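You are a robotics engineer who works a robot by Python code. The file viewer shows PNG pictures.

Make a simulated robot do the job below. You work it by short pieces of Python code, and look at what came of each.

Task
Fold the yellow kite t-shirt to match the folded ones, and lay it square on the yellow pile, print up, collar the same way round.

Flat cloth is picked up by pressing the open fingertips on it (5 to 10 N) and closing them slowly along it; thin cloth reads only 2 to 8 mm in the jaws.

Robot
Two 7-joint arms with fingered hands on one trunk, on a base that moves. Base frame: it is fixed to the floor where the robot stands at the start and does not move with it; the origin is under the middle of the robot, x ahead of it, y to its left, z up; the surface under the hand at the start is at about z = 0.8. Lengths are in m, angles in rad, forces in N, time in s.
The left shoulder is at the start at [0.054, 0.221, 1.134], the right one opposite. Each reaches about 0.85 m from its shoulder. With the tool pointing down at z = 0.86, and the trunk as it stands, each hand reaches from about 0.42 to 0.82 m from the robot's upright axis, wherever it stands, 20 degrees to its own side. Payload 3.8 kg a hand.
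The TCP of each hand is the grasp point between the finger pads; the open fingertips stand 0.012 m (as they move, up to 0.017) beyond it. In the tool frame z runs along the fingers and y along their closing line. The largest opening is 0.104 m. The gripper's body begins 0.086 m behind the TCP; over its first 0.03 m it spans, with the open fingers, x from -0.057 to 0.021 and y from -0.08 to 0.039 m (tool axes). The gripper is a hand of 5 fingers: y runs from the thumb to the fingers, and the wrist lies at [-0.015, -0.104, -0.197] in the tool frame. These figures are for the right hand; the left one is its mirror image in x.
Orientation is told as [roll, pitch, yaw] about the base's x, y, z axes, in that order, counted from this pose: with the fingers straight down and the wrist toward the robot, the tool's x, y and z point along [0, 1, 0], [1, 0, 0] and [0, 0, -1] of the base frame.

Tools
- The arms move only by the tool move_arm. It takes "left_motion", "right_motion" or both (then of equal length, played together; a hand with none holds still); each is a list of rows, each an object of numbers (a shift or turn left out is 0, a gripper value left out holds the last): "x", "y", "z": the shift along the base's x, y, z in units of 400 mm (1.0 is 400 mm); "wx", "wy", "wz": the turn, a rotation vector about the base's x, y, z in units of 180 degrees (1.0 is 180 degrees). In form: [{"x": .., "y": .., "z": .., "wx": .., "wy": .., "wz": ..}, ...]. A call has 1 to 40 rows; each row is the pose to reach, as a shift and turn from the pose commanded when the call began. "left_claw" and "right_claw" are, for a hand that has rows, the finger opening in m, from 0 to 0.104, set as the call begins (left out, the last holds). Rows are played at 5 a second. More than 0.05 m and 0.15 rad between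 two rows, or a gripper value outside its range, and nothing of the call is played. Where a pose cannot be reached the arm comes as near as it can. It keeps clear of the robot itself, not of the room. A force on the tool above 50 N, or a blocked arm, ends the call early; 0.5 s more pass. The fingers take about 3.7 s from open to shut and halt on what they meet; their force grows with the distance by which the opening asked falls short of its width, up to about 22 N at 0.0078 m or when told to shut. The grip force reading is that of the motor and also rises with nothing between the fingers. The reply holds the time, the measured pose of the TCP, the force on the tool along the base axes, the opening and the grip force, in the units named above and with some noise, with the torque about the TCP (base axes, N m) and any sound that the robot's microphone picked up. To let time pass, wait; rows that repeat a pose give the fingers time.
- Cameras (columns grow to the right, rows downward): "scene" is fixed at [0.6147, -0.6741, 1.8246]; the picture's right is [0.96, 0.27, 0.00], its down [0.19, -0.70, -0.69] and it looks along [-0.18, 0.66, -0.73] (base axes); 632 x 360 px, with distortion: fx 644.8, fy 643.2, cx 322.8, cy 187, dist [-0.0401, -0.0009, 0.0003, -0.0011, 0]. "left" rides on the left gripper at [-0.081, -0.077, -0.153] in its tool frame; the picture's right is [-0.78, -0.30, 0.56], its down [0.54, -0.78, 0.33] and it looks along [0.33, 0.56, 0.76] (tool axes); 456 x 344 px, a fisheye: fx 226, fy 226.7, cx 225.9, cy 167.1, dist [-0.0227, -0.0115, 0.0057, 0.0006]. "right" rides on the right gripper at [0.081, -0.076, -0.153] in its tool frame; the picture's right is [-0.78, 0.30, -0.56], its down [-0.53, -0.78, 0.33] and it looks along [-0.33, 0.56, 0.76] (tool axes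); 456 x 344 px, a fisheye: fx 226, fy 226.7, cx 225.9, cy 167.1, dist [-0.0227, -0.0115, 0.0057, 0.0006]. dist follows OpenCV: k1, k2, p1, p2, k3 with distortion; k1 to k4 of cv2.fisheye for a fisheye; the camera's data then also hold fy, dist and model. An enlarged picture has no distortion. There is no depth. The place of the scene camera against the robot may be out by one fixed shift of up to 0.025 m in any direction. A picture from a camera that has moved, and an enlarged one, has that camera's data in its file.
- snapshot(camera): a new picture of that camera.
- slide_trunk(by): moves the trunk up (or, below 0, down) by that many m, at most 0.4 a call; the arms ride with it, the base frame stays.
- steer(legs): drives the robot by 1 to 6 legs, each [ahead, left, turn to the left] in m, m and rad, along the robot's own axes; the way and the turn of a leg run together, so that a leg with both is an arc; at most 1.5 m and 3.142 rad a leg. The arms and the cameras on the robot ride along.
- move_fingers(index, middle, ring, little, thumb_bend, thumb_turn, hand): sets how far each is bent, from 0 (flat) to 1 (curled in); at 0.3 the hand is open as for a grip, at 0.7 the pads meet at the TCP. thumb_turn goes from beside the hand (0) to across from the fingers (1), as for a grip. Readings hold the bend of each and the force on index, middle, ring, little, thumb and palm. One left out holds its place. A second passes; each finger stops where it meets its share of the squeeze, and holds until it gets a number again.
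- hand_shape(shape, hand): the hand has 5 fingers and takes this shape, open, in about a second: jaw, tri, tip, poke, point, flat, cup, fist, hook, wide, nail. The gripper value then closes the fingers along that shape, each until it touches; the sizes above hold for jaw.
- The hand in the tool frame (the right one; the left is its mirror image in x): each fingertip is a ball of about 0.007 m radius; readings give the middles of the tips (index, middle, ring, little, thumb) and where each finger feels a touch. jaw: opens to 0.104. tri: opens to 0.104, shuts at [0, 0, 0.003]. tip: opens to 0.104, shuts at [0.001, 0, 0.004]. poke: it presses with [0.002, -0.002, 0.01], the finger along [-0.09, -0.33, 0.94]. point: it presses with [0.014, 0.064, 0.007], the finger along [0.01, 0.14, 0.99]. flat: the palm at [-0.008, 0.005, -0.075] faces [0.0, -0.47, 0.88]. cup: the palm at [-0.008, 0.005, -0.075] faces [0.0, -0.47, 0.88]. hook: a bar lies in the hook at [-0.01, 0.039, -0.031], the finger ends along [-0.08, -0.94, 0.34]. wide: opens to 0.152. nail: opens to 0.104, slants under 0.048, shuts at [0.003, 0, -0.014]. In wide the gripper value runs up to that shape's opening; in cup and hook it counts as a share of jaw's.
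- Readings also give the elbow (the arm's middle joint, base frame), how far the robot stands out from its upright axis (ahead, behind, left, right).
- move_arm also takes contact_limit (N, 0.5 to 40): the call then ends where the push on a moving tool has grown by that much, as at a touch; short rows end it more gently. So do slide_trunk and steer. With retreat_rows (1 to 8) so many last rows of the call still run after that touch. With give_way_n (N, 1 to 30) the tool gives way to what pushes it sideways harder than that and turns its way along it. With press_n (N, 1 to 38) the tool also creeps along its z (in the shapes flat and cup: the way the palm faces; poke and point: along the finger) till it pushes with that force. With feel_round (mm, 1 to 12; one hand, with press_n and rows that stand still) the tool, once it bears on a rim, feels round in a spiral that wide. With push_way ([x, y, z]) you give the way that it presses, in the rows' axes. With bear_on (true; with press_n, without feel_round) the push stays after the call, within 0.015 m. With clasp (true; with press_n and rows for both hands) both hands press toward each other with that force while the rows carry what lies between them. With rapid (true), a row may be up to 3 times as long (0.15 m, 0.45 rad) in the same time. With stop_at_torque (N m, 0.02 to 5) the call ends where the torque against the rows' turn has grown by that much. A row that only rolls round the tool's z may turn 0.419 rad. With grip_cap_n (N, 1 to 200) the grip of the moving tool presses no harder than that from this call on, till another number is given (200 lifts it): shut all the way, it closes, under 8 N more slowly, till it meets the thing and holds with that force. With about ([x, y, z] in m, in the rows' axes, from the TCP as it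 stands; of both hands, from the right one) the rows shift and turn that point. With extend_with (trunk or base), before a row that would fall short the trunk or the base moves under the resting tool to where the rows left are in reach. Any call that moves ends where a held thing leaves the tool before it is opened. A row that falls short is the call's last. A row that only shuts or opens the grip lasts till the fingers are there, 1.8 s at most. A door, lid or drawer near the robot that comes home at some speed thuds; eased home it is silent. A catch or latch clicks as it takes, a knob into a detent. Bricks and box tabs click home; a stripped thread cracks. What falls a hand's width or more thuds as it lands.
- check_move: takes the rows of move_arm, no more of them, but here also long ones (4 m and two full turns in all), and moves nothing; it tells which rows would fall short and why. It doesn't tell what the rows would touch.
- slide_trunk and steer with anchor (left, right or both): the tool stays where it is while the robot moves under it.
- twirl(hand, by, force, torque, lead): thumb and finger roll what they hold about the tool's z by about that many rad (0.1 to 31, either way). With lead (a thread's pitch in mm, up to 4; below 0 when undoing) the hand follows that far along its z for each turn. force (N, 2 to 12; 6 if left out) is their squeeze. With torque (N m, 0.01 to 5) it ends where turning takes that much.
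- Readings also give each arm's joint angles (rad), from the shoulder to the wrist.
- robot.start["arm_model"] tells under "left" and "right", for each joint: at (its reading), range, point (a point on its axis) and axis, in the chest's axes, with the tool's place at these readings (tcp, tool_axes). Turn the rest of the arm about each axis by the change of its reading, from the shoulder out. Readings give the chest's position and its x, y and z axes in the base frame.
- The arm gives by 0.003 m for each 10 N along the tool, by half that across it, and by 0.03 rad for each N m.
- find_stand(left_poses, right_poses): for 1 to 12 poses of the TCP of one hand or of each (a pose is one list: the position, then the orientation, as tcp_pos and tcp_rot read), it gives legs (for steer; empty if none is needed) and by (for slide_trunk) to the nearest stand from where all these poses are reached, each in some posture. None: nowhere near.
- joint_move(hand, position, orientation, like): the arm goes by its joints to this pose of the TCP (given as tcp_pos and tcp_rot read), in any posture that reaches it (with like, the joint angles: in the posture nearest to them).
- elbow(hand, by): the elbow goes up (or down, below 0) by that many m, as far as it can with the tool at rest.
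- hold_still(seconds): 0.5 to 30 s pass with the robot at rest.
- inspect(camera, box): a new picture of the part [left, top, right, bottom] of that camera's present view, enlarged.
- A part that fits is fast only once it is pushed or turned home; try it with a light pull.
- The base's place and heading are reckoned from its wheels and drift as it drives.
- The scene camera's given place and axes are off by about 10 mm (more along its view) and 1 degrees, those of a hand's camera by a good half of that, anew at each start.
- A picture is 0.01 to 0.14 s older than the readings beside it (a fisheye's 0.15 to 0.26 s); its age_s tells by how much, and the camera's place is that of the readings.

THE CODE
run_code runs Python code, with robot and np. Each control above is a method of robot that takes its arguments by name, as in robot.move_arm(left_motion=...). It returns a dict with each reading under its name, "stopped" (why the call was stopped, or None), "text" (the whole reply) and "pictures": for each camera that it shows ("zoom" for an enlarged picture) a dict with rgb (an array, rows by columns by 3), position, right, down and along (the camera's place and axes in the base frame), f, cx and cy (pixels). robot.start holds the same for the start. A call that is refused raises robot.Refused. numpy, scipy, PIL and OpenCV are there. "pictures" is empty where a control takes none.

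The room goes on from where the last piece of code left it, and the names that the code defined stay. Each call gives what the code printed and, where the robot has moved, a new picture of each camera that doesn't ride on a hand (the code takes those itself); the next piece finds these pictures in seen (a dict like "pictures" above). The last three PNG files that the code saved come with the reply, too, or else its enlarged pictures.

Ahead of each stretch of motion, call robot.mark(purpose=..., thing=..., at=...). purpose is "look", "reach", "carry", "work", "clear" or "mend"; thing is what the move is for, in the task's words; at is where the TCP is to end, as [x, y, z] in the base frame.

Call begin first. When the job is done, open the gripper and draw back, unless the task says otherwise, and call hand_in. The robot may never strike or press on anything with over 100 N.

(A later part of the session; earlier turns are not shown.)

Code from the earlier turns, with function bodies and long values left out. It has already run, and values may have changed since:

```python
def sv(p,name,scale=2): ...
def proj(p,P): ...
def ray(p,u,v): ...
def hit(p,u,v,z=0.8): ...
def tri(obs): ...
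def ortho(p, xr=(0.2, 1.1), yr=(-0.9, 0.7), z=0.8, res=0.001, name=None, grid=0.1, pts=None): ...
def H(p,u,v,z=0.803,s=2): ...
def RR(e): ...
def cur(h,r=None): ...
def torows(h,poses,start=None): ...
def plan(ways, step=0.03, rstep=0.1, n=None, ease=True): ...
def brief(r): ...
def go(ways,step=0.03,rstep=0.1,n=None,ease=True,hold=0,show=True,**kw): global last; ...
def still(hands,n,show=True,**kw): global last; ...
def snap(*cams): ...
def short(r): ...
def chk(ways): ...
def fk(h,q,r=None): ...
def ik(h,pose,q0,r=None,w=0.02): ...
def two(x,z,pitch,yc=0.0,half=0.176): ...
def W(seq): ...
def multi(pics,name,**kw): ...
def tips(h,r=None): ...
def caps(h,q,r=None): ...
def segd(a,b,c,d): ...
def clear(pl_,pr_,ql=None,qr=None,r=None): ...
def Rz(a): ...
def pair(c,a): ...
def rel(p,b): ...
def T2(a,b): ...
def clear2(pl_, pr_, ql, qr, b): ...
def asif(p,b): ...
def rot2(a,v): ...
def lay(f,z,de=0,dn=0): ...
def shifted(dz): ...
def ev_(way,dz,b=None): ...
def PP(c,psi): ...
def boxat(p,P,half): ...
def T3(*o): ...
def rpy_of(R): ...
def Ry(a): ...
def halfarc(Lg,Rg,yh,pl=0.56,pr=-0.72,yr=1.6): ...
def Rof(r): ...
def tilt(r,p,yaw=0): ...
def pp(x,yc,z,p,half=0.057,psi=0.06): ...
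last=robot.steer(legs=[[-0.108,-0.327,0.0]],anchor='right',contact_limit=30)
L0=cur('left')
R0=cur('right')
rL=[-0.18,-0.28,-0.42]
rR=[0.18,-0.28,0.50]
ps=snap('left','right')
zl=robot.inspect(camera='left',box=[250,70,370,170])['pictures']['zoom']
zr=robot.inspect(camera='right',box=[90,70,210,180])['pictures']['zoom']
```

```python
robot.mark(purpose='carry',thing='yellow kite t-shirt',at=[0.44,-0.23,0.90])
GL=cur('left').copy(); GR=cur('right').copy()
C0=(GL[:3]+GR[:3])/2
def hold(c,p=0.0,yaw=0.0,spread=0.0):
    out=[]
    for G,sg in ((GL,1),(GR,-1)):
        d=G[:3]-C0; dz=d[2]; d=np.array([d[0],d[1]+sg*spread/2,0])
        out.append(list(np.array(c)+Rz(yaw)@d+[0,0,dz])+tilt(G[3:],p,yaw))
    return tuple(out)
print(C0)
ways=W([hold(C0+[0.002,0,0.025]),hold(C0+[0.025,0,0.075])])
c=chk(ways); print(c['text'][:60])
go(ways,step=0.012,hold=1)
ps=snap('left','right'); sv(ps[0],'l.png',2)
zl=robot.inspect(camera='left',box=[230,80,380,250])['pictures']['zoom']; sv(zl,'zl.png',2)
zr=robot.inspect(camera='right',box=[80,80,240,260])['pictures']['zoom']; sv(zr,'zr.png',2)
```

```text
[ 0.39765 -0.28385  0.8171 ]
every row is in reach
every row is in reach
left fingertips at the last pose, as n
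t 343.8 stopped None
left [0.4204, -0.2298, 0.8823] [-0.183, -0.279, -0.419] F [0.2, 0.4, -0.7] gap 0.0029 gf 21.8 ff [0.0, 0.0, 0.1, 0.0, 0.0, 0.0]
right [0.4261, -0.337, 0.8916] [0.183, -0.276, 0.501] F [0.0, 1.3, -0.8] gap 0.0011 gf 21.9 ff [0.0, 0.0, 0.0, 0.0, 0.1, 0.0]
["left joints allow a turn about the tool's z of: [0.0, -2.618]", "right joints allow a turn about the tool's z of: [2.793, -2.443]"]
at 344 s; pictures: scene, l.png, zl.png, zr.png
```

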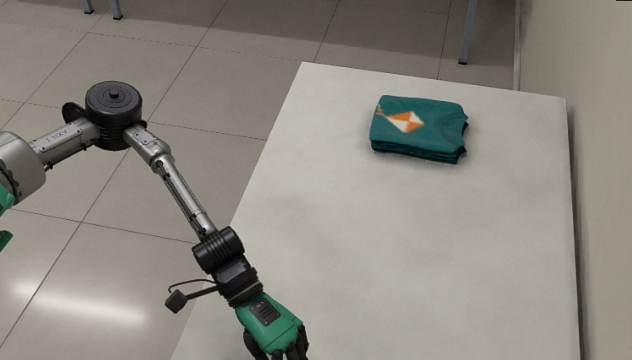

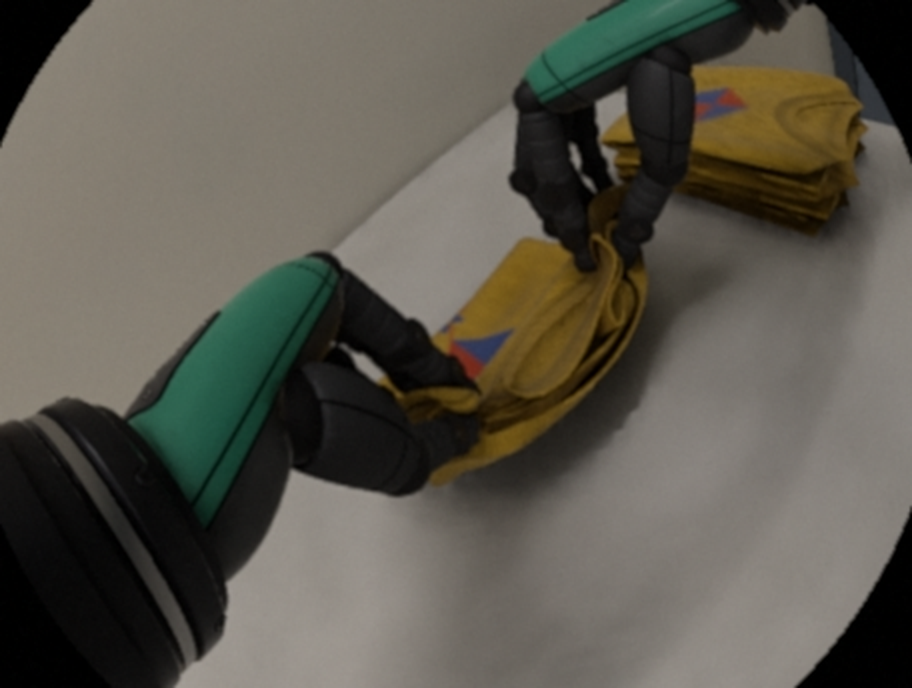

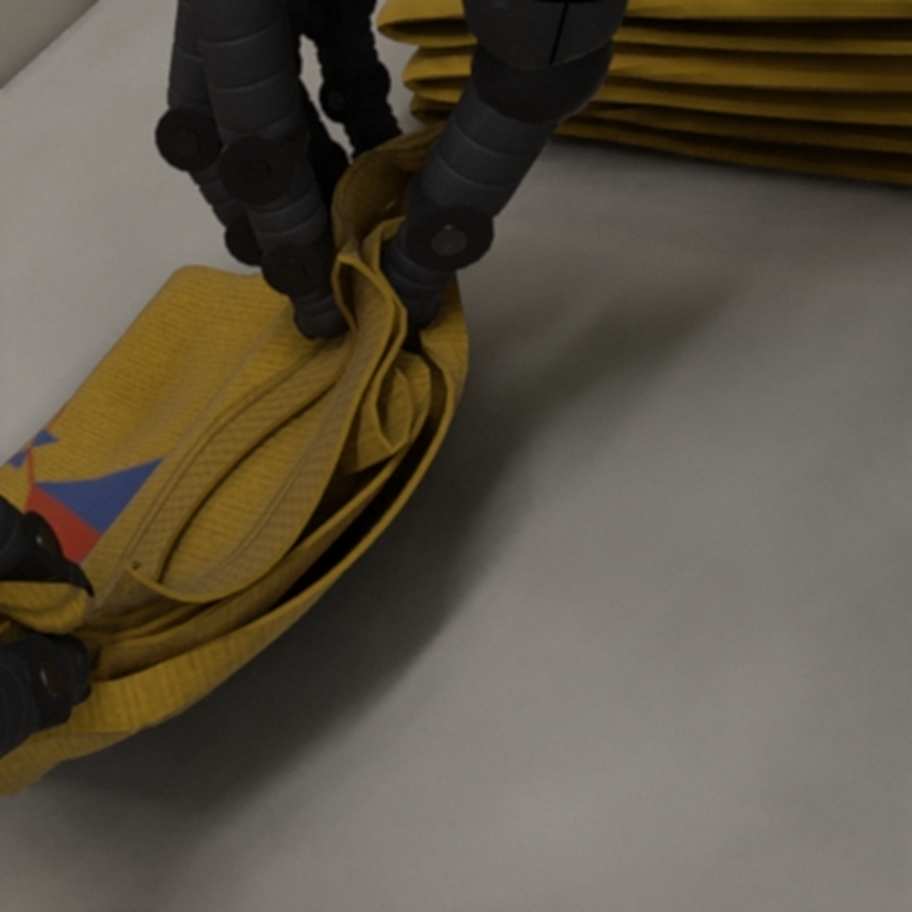

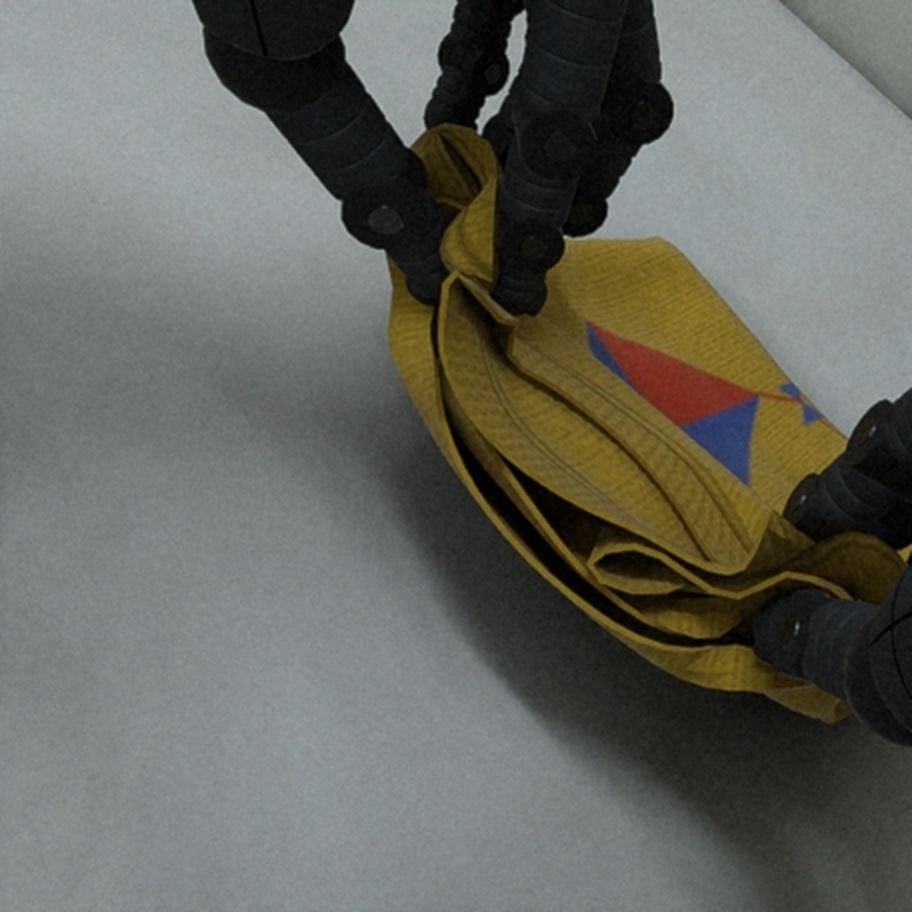

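```python
pA=ps[0]
robot.mark(purpose='carry',thing='yellow kite t-shirt',at=[0.52,-0.33,1.065])
ways=W([hold([0.47,-0.284,0.965]),hold([0.515,-0.29,1.03]),hold([0.53,-0.32,1.06]),hold([0.535,-0.385,1.07])])
c=chk(ways); print(c['text'][:60])
go(ways,step=0.016,hold=1)
ps=snap('left','right'); sv(ps[0],'l.png',2); sv(ps[1],'r.png',2)
```

```text
every row is in reach
every row is in reach
left fingertips at the last pose, as n
t 348.9 stopped None
left [0.5339, -0.3323, 1.0651] [-0.183, -0.29, -0.419] F [-0.3, 0.4, -0.4] gap 0.0029 gf 22.2 ff [0.0, 0.1, 0.1, 0.0, 0.0, 0.0]
right [0.5363, -0.4369, 1.075] [0.183, -0.281, 0.501] F [0.3, 1.1, -0.4] gap 0.0011 gf 22.3 ff [0.1, 0.1, 0.0, 0.0, 0.0, 0.1]
["left joints allow a turn about the tool's z of: [1.396, -2.269]", "right joints allow a turn about the tool's z of: [1.92, -1.222]"]
at 349 s; pictures: scene, l.png, r.png
```

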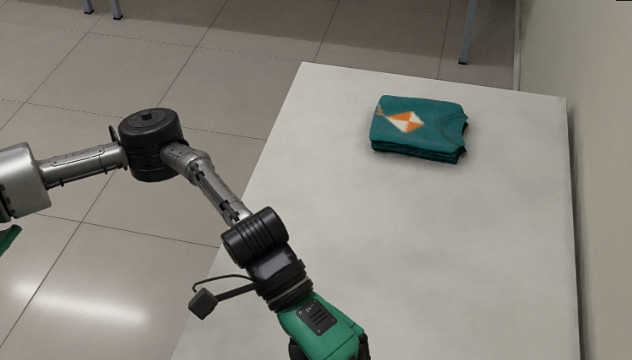

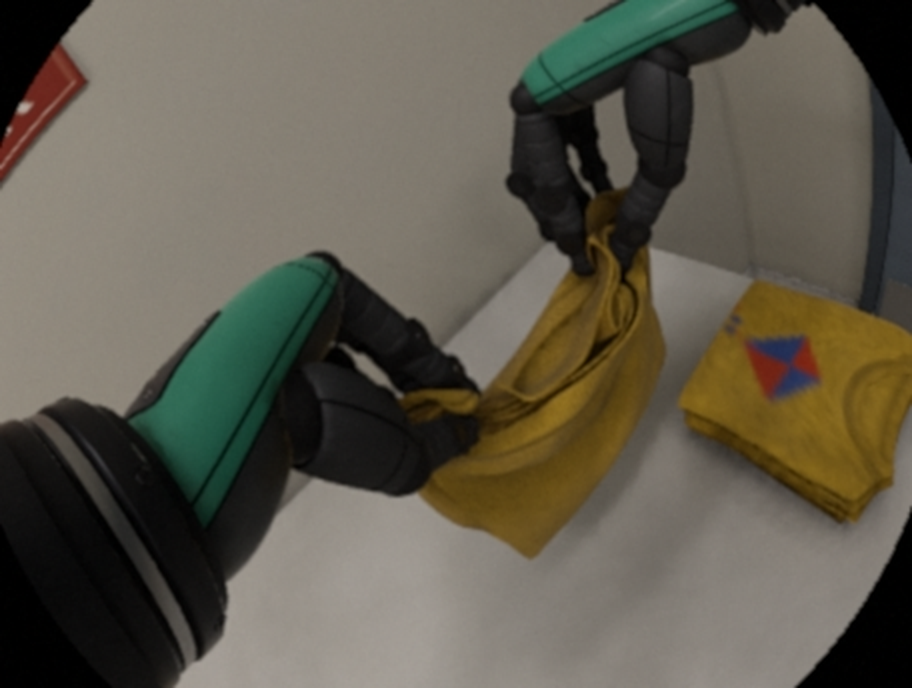

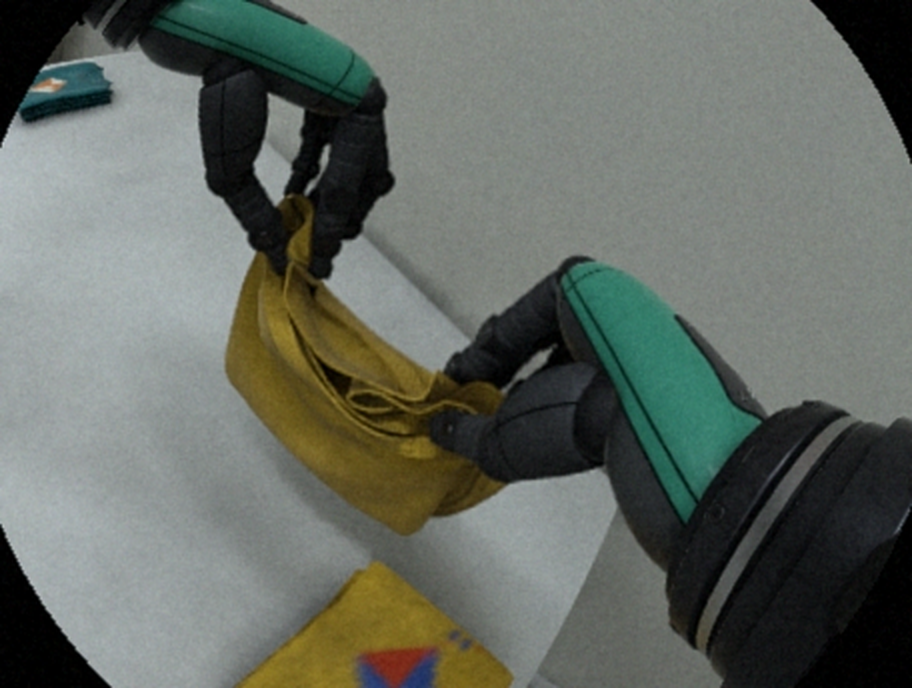

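```python
print('bottom L',T3((ps[0],533,557),(ps[1],226,372)))
print('bottom R',T3((ps[0],666,352),(ps[1],408,535)))
zl=robot.inspect(camera='left',box=[330,125,456,275])['pictures']['zoom']; sv(zl,'zl.png',2)
zr=robot.inspect(camera='right',box=[110,260,270,344])['pictures']['zoom']; sv(zr,'zr.png',2)
print('pile fold L',T3((ps[0],680,403),(ps[1],376,562),(pA,604,140)))
print('pile fold R',T3((ps[0],754,281),(ps[1],512,679)))
print('kite bottom',T3((ps[0],745,338),(ps[1],437,648),(pA,690,97)))
ortho(zl,xr=(0.30,0.62),yr=(-0.72,-0.44),z=0.84,res=0.0004,name='o1.png',grid=0.02)
```

```text
bottom L (array([ 0.5169, -0.3101,  0.9531]), array([0.0036, 0.0036]))
bottom R (array([ 0.5473, -0.4674,  0.9523]), array([0.0038, 0.0038]))
pile fold L (array([ 0.5574, -0.4796,  0.8507]), array([0.0046, 0.0102, 0.0062]))
pile fold R (array([ 0.5611, -0.6314,  0.8689]), array([0.0037, 0.0037]))
kite bottom (array([ 0.5348, -0.5737,  0.85  ]), array([0.0044, 0.0164, 0.0198]))
at 349 s; pictures: zl.png, zr.png, o1.png
```

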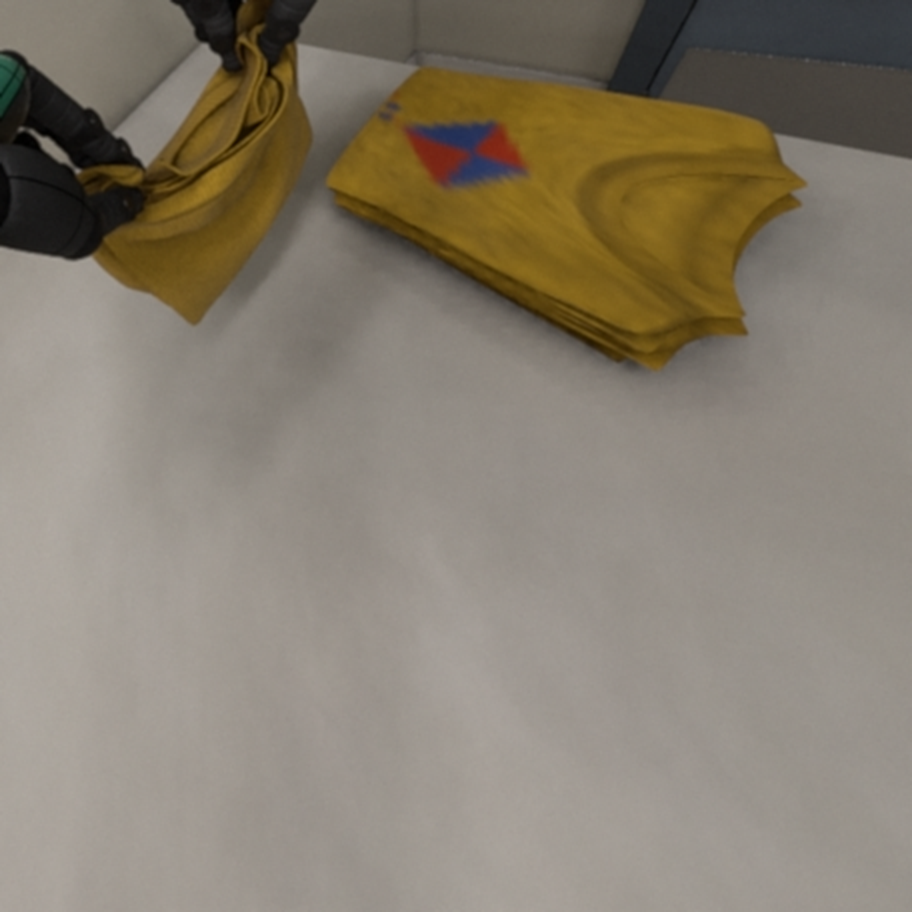

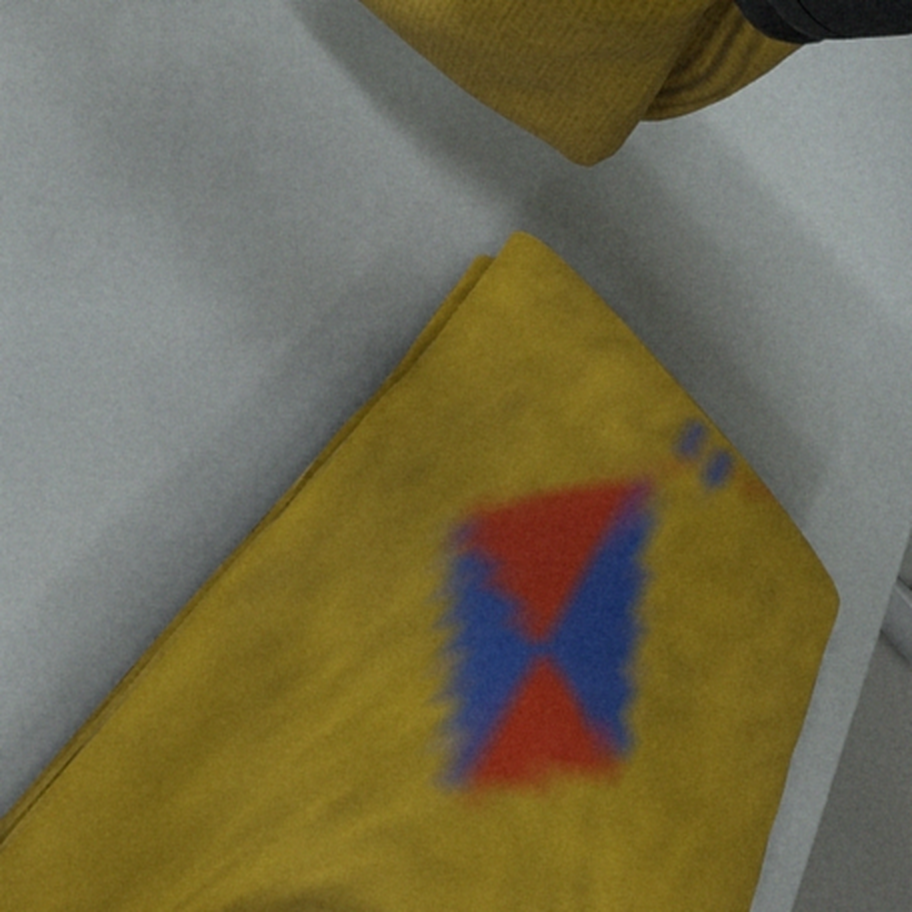

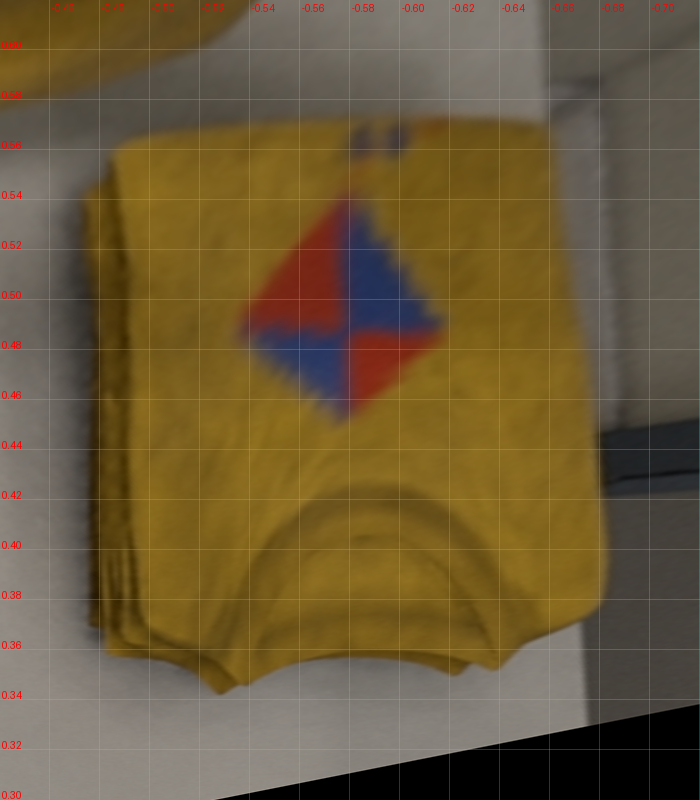

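```python
for nm,a,b in (('kite centre',(473,152),(541,648)),('kite bot',(402,126),(652,483)),('kite top',(529,176),(445,790)),('kite L',(447,188),(452,520)),('kite R',(499,121),(630,760)),('fold L',(326,183),(518,232)),('fold R',(422,68),(838,597))):
    P,e=T3((zl,)+a,(zr,)+b); print(nm,np.round(P,3),np.round(e,4),' L@.845',np.round(hit(zl,a[0]/2,a[1]/2,0.845),3),' R@.854',np.round(hit(zr,b[0]/2,b[1]/2,0.854),3))
from PIL import Image
im=Image.fromarray(pA['rgb']).crop((295,20,445,125)).resize((1200,840),Image.LANCZOS); im.save('pa.png')
```

```text
kite centre [ 0.483 -0.554  0.877] [0.0048 0.0048]  L@.845 [ 0.486 -0.575  0.845]  R@.854 [ 0.494 -0.562  0.854]
kite bot [ 0.536 -0.558  0.873] [0.0044 0.0044]  L@.845 [ 0.542 -0.576  0.845]  R@.854 [ 0.548 -0.565  0.854]
kite top [ 0.45  -0.555  0.871] [0.0046 0.0046]  L@.845 [ 0.449 -0.572  0.845]  R@.854 [ 0.457 -0.56   0.854]
kite L [ 0.48  -0.512  0.884] [0.0059 0.0059]  L@.845 [ 0.483 -0.533  0.845]  R@.854 [ 0.494 -0.518  0.854]
kite R [ 0.484 -0.591  0.876] [0.0056 0.0056]  L@.845 [ 0.486 -0.614  0.845]  R@.854 [ 0.496 -0.601  0.854]
fold L [ 0.548 -0.471  0.879] [0.0046 0.0046]  L@.845 [ 0.558 -0.484  0.845]  R@.854 [ 0.564 -0.472  0.854]
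fold R [ 0.558 -0.627  0.875] [0.0059 0.0059]  L@.845 [ 0.565 -0.652  0.845]  R@.854 [ 0.574 -0.64   0.854]
at 349 s; pictures: pa.png
```

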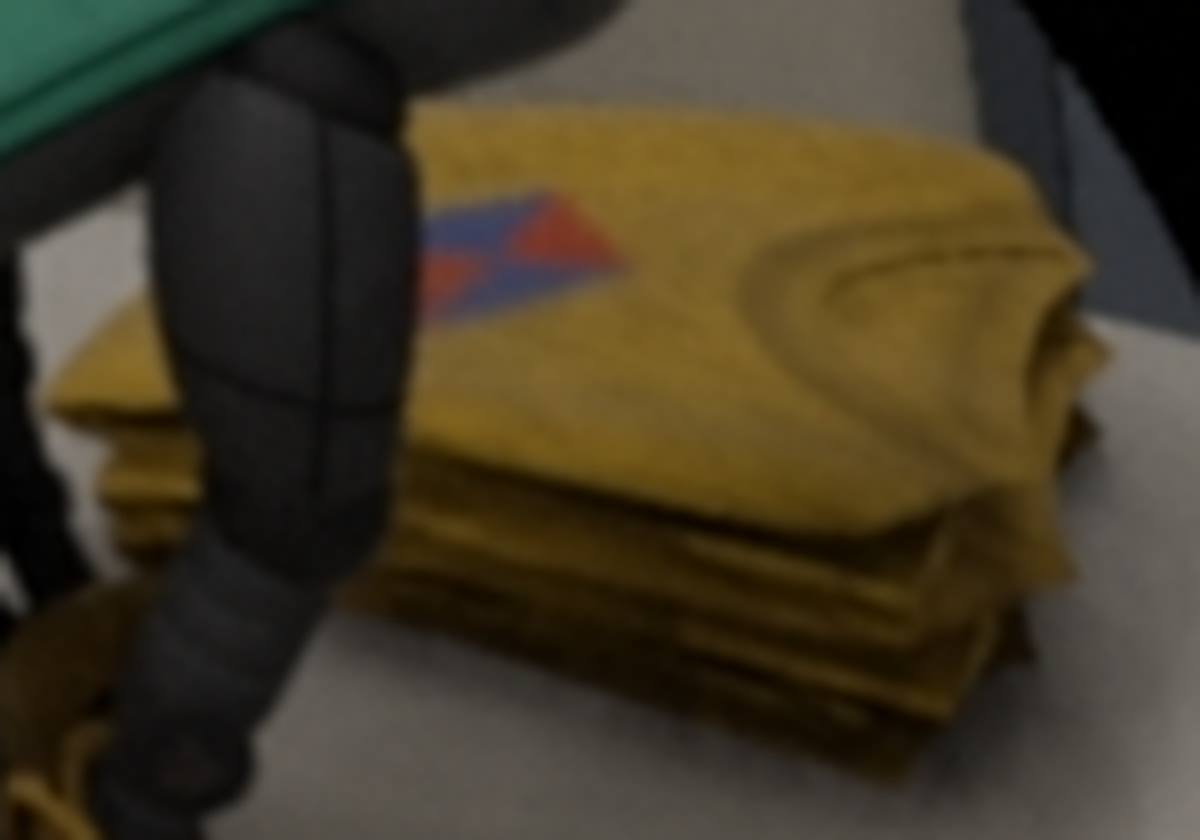

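```python
def pa(u,v): return (pA,295+u/8-0.44,20+v/8-0.44)
for nm,a,b in (('kite top',(529,176),(630,268)),('kite R',(499,121),(553,192)),('fold L',(326,183),(45,402)),('neck R',(807,184),(1092,262)),('neck L',(744,315),(1055,480)),('sh L',(640,336),(850,535)),('sh R',(768,125),(1010,165)),('bottom corner',(620,362),(900,782))):
    P,e=tri([(zl,a[0]/2,a[1]/2),pa(*b)]); print(nm,np.round(P,3),np.round(e,4))
```

```text
kite top [ 0.448 -0.566  0.853] [0.0007 0.0007]
kite R [ 0.486 -0.61   0.849] [0.0013 0.0013]
fold L [ 0.557 -0.483  0.847] [0.0004 0.0004]
neck R [ 0.353 -0.632  0.846] [0.0004 0.0004]
neck L [ 0.346 -0.535  0.844] [0.0001 0.0001]
sh L [ 0.373 -0.49   0.851] [0.0037 0.0037]
sh R [ 0.377 -0.663  0.854] [0.0016 0.0016]
bottom corner [ 0.366 -0.492  0.799] [0.001 0.001]
at 349 s; pictures: none, as the robot has not moved
```

```python
robot.mark(purpose='carry',thing='yellow kite t-shirt',at=[0.553,-0.51,1.03])
ways=W([hold([0.548,-0.50,1.075],0,0.02),hold([0.554,-0.553,1.06],0,0.04),hold([0.555,-0.561,1.03],0,0.04)])
c=chk(ways); print(c['text'][:60])
if 'every row' in c['text']:
    go(ways,step=0.016,hold=2)
    ps=snap('left','right'); sv(ps[0],'l.png',2); sv(ps[1],'r.png',2)
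```

```text
every row is in reach
every row is in reach
left fingertips at the last pose, as n
t 353.0 stopped None
left [0.5506, -0.5088, 1.025] [-0.182, -0.284, -0.382] F [-0.2, 0.9, -0.3] gap 0.0029 gf 22.0 ff [0.0, 0.1, 0.1, 0.0, 0.0, 0.1]
right [0.5592, -0.6135, 1.035] [0.19, -0.278, 0.537] F [0.3, 0.9, -0.5] gap 0.0011 gf 22.2 ff [0.1, 0.0, 0.1, 0.0, 0.0, 0.1]
["left joints allow a turn about the tool's z of: [1.222, -1.571]", "right joints allow a turn about the tool's z of: [2.269, -0.873]"]
at 353 s; pictures: scene, l.png, r.png
```

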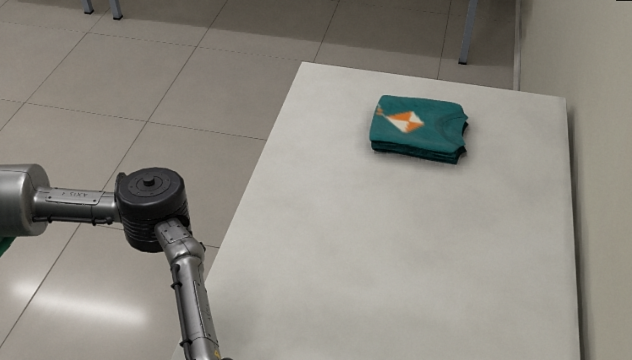

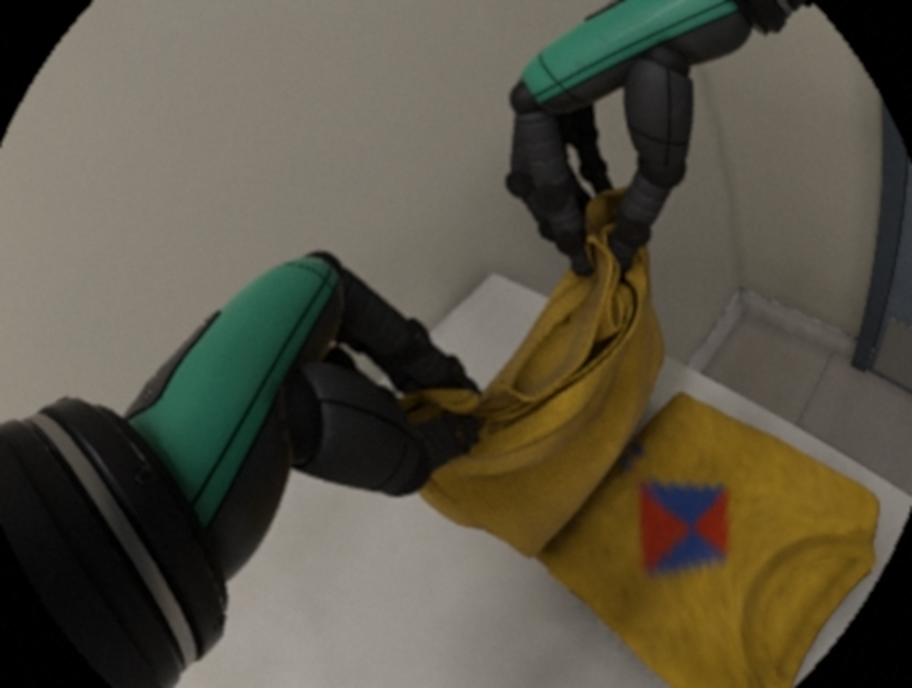

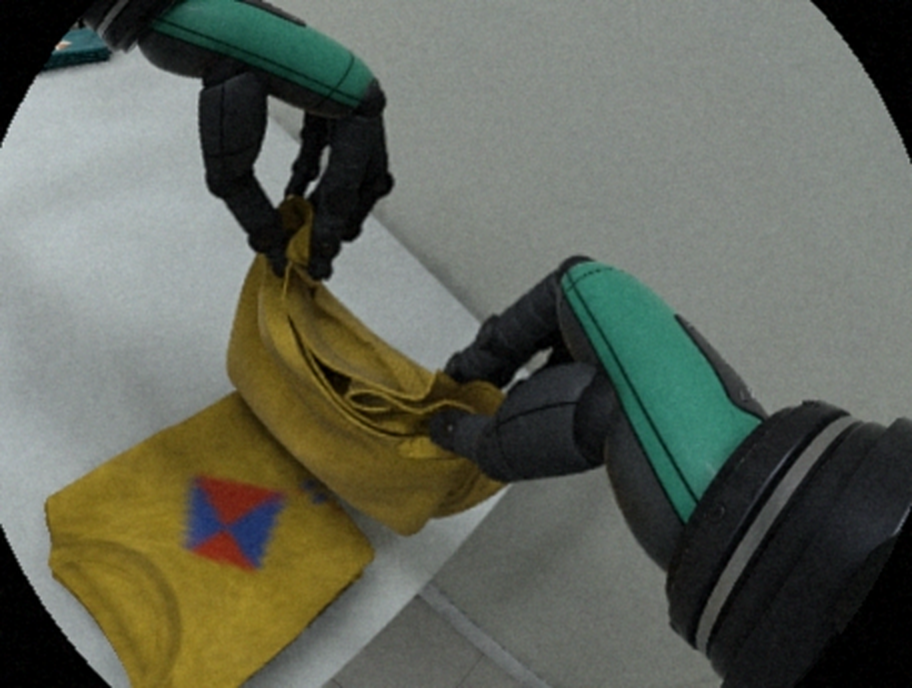

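```python
for z in (0.87,0.89,0.91):
    print(z,'L corner: Lcam',np.round(hit(ps[0],533/2,557/2,z-0.004),3),'Rcam',np.round(hit(ps[1],229/2,376/2,z+0.005),3),'| R corner: Lcam',np.round(hit(ps[0],665/2,355/2,z-0.004),3),'Rcam',np.round(hit(ps[1],408/2,535/2,z+0.005),3))
multi(ps,'m.png',xr=(0.32,0.64),yr=(-0.70,-0.44),z=0.855,res=0.0005,grid=0.02)
```

```text
0.87 L corner: Lcam [ 0.549 -0.483  0.866] Rcam [ 0.555 -0.469  0.875] | R corner: Lcam [ 0.589 -0.663  0.866] Rcam [ 0.595 -0.645  0.875]
0.89 L corner: Lcam [ 0.54  -0.485  0.886] Rcam [ 0.546 -0.48   0.895] | R corner: Lcam [ 0.578 -0.653  0.886] Rcam [ 0.584 -0.644  0.895]
0.91 L corner: Lcam [ 0.532 -0.487  0.906] Rcam [ 0.538 -0.491  0.915] | R corner: Lcam [ 0.567 -0.643  0.906] Rcam [ 0.573 -0.643  0.915]
at 353 s; pictures: m.png
```

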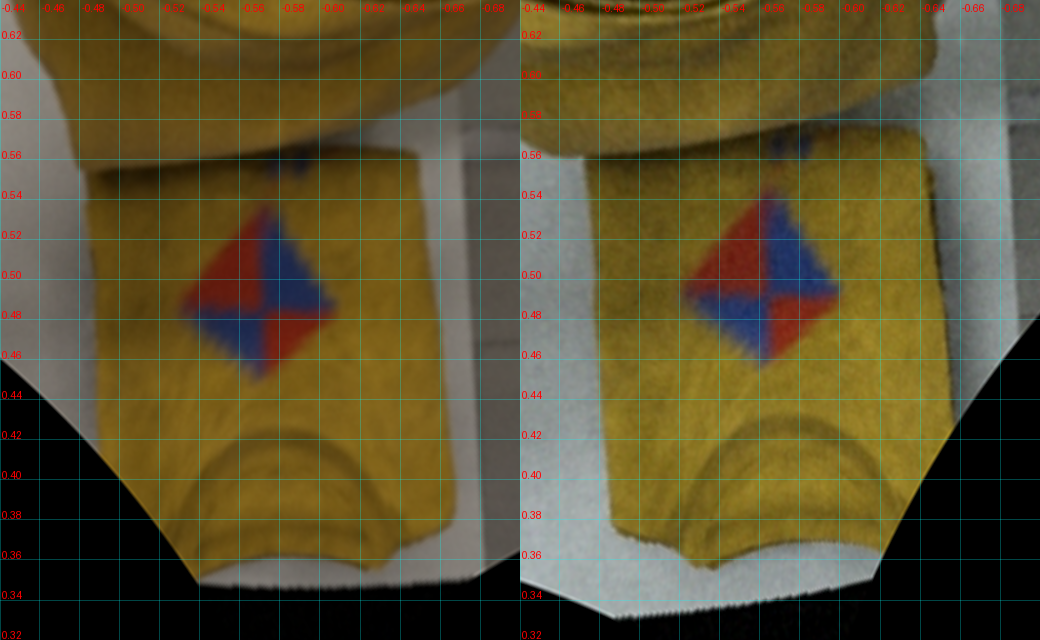

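```python
robot.mark(purpose='carry',thing='yellow kite t-shirt',at=[0.40,-0.52,0.87])
s1=[hold([0.537,-0.557,1.022],0,-0.11),hold([0.531,-0.557,1.003],0,-0.12),hold([0.495,-0.561,0.984],-0.03,-0.07),hold([0.457,-0.566,0.948],-0.08,-0.02)]
s2=[hold([0.422,-0.570,0.905],-0.14,0.025),hold([0.404,-0.572,0.875],-0.2,0.04)]
c=chk(W(s1+s2)); print(c['text'][:60])
if 'every row' in c['text']:
    go(W(s1),step=0.012,rstep=0.05,hold=0)
    ps=snap('left','right'); sv(ps[0],'l.png',2); sv(ps[1],'r.png',2)
```

```text
every row is in reach
every row is in reach
left fingertips at the last pose, as n
t 356.8 stopped None
left [0.456, -0.5137, 0.9435] [-0.145, -0.358, -0.457] F [0.0, 0.9, -0.1] gap 0.0029 gf 22.0 ff [0.1, 0.0, 0.0, 0.0, 0.0, 0.0]
right [0.4577, -0.6187, 0.9521] [0.146, -0.347, 0.497] F [0.3, 1.1, -0.1] gap 0.0011 gf 21.7 ff [0.0, 0.1, 0.0, 0.0, 0.0, 0.1]
["left joints allow a turn about the tool's z of: [0.524, -2.793]", "right joints allow a turn about the tool's z of: [2.793, -2.967]"]
at 357 s; pictures: scene, l.png, r.png
```

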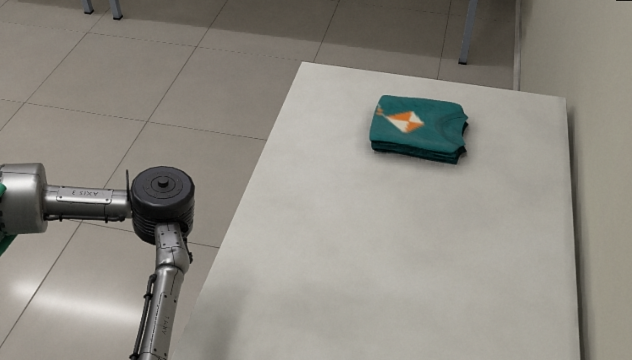

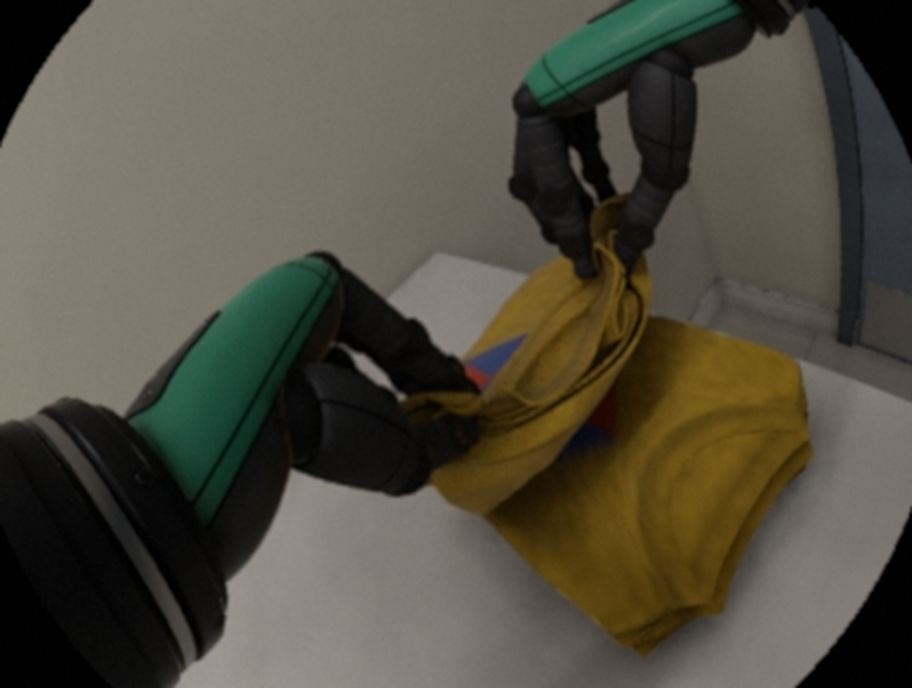

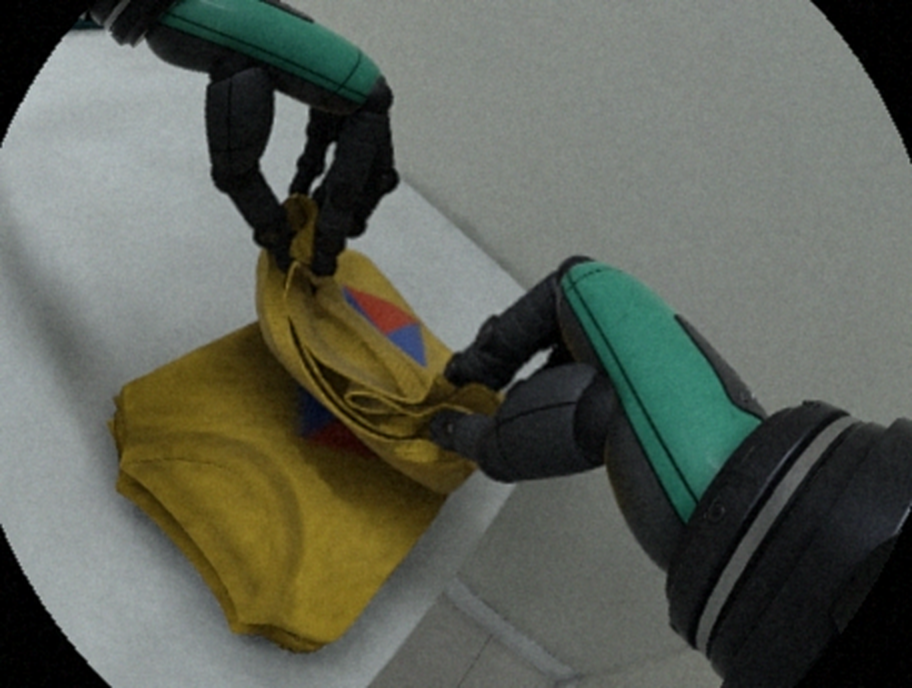

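```python
pB=ps
for nm,a,b in (('neck L',(722,596),(120,462)),('neck R',(811,441),(235,620))):
    print(nm,np.round(hit(ps[0],a[0]/2,a[1]/2,0.846),3),np.round(hit(ps[1],b[0]/2,b[1]/2,0.855),3))
multi(ps,'m0.png',xr=(0.32,0.64),yr=(-0.70,-0.44),z=0.855,res=0.0005,grid=0.02)
go(W(s2),step=0.012,rstep=0.05,hold=1)
ps=snap('left','right'); sv(ps[0],'l.png',2); sv(ps[1],'r.png',2)
```

```text
neck L [ 0.341 -0.538  0.846] [ 0.352 -0.527  0.855]
neck R [ 0.347 -0.628  0.846] [ 0.355 -0.623  0.855]
t 359.5 stopped None
left [0.4008, -0.5191, 0.8741] [-0.094, -0.48, -0.41] F [2.4, 1.4, 5.5] gap 0.0018 gf 22.4 ff [0.1, 0.0, 0.0, 0.1, 0.0, 0.0]
right [0.4081, -0.6231, 0.8824] [0.072, -0.464, 0.583] F [2.1, 1.5, 4.8] gap 0.0011 gf 21.6 ff [0.0, 0.1, 0.1, 0.0, 0.0, 0.0]
["left joints allow a turn about the tool's z of: [3.491, -1.571]", "right joints allow a turn about the tool's z of: [0.0, 0.0]"]
at 360 s; pictures: scene, m0.png, l.png, r.png
```

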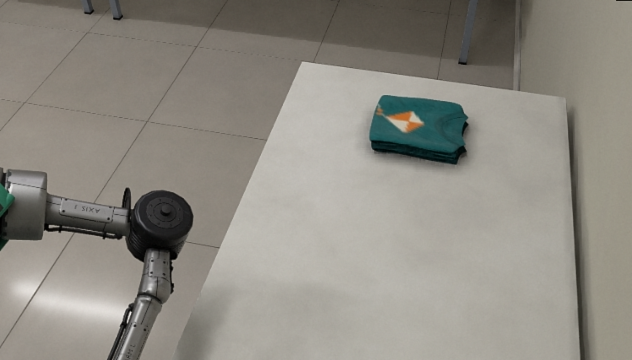

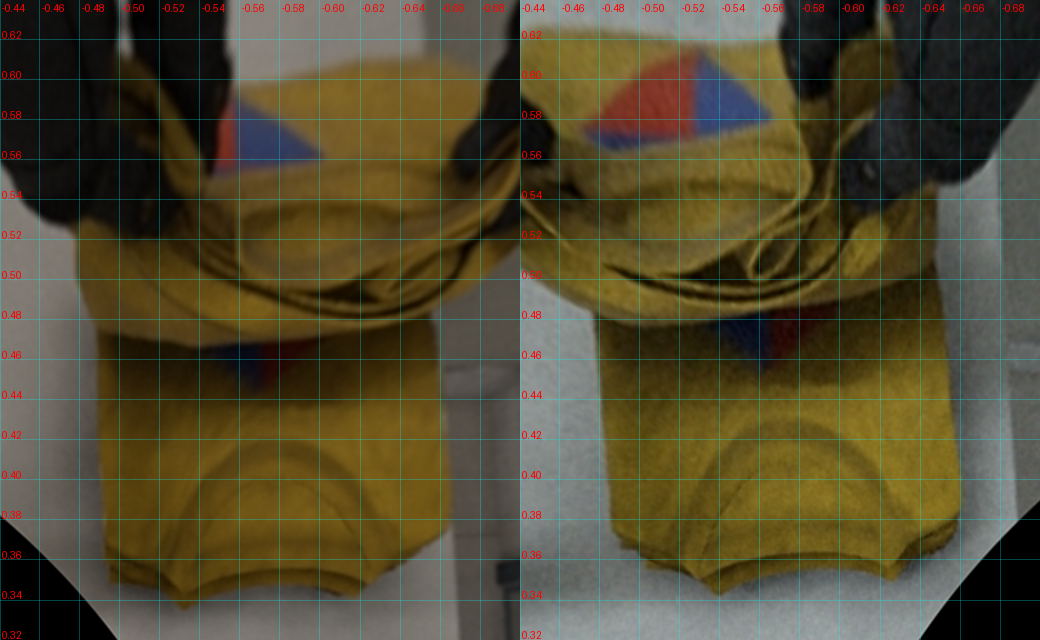

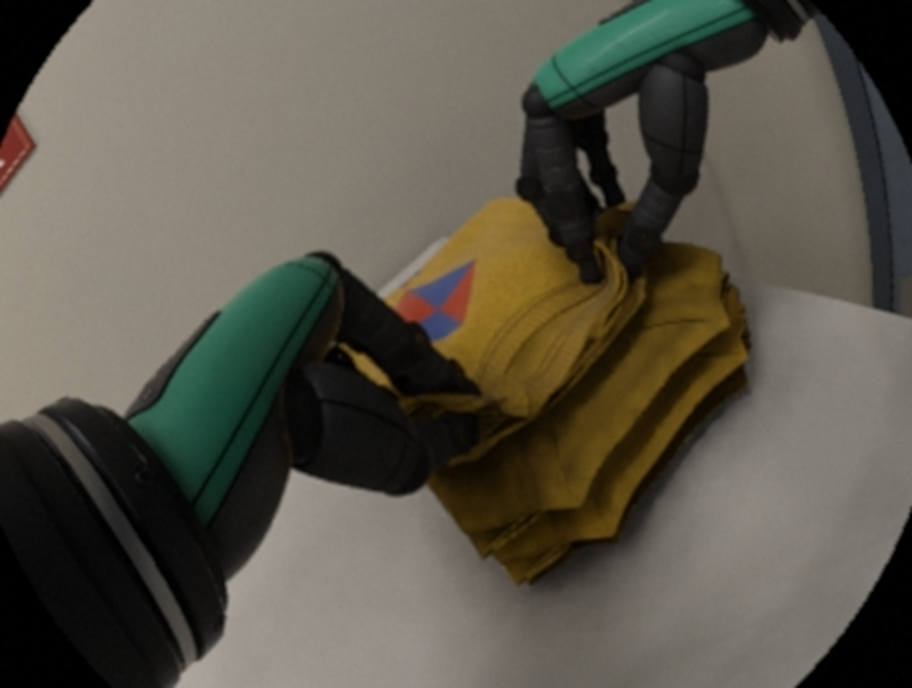

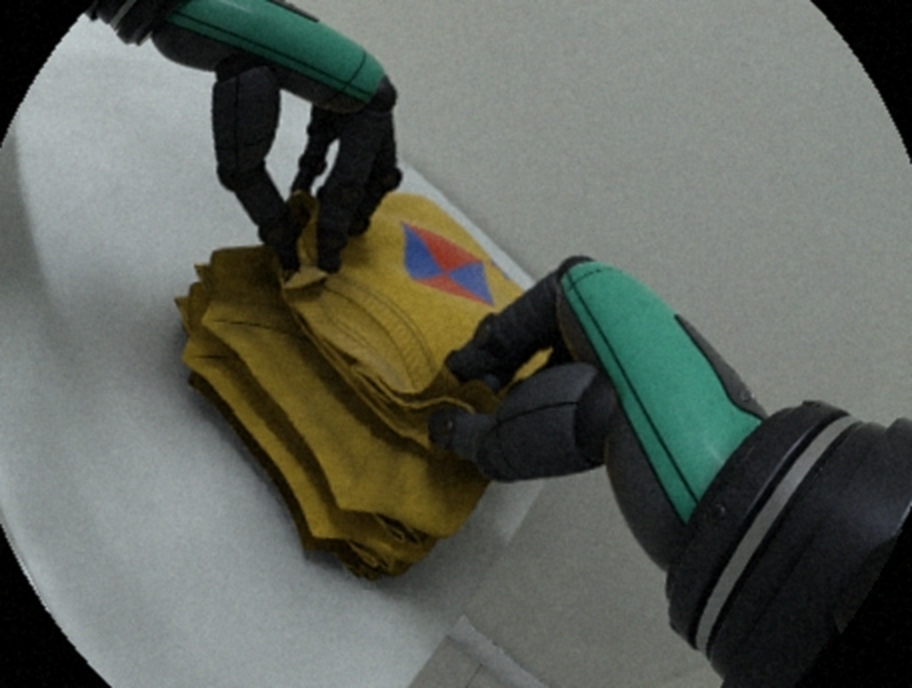

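```python
for z in (0.875,0.885,0.895):
    print(z,'fold R',np.round(hit(ps[0],497/2,198/2,z-0.004),3),'fold L',np.round(hit(ps[1],412/2,194/2,z+0.005),3))
print('kite top',T3((ps[0],463,324),(ps[1],410,277)),'kite R',T3((ps[0],476,260),(ps[1],494,305)))
print('pile neck L',T3((ps[0],581,507),(ps[1],203,321)),'neck R',T3((ps[0],729,326),(ps[1],338,510)))
print('pile neck L (L only)',tri([(ps[0],581/2,507/2),(zl,744/2,315/2)]),tri([(ps[0],729/2,326/2),(zl,807/2,184/2)]))
multi(ps,'m.png',xr=(0.32,0.64),yr=(-0.70,-0.44),z=0.88,res=0.0005,grid=0.02)
multi(ps,'m0.png',xr=(0.32,0.64),yr=(-0.70,-0.44),z=0.858,res=0.0005,grid=0.02)
```

```text
0.875 fold R [ 0.606 -0.673  0.871] fold L [ 0.586 -0.44   0.88 ]
0.885 fold R [ 0.573 -0.66   0.881] fold L [ 0.556 -0.459  0.89 ]
0.895 fold R [ 0.54  -0.646  0.891] fold L [ 0.526 -0.477  0.9  ]
kite top (array([ 0.4409, -0.5538,  0.8895]), array([0.0057, 0.0057])) kite R (array([ 0.4767, -0.5876,  0.8969]), array([0.0064, 0.0064]))
pile neck L (array([ 0.3424, -0.5322,  0.8566]), array([0.0056, 0.0056])) neck R (array([ 0.3481, -0.625 ,  0.8537]), array([0.0048, 0.0048]))
pile neck L (L only) (array([ 0.34576826, -0.53396977,  0.84400857]), [np.float64(0.0014152820323115579), np.float64(0.0014152820323116053)]) (array([ 0.35190435, -0.63403666,  0.84191412]), [np.float64(0.0016520280101473043), np.float64(0.001652028010147161)])
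at 360 s; pictures: m.png, m0.png
```

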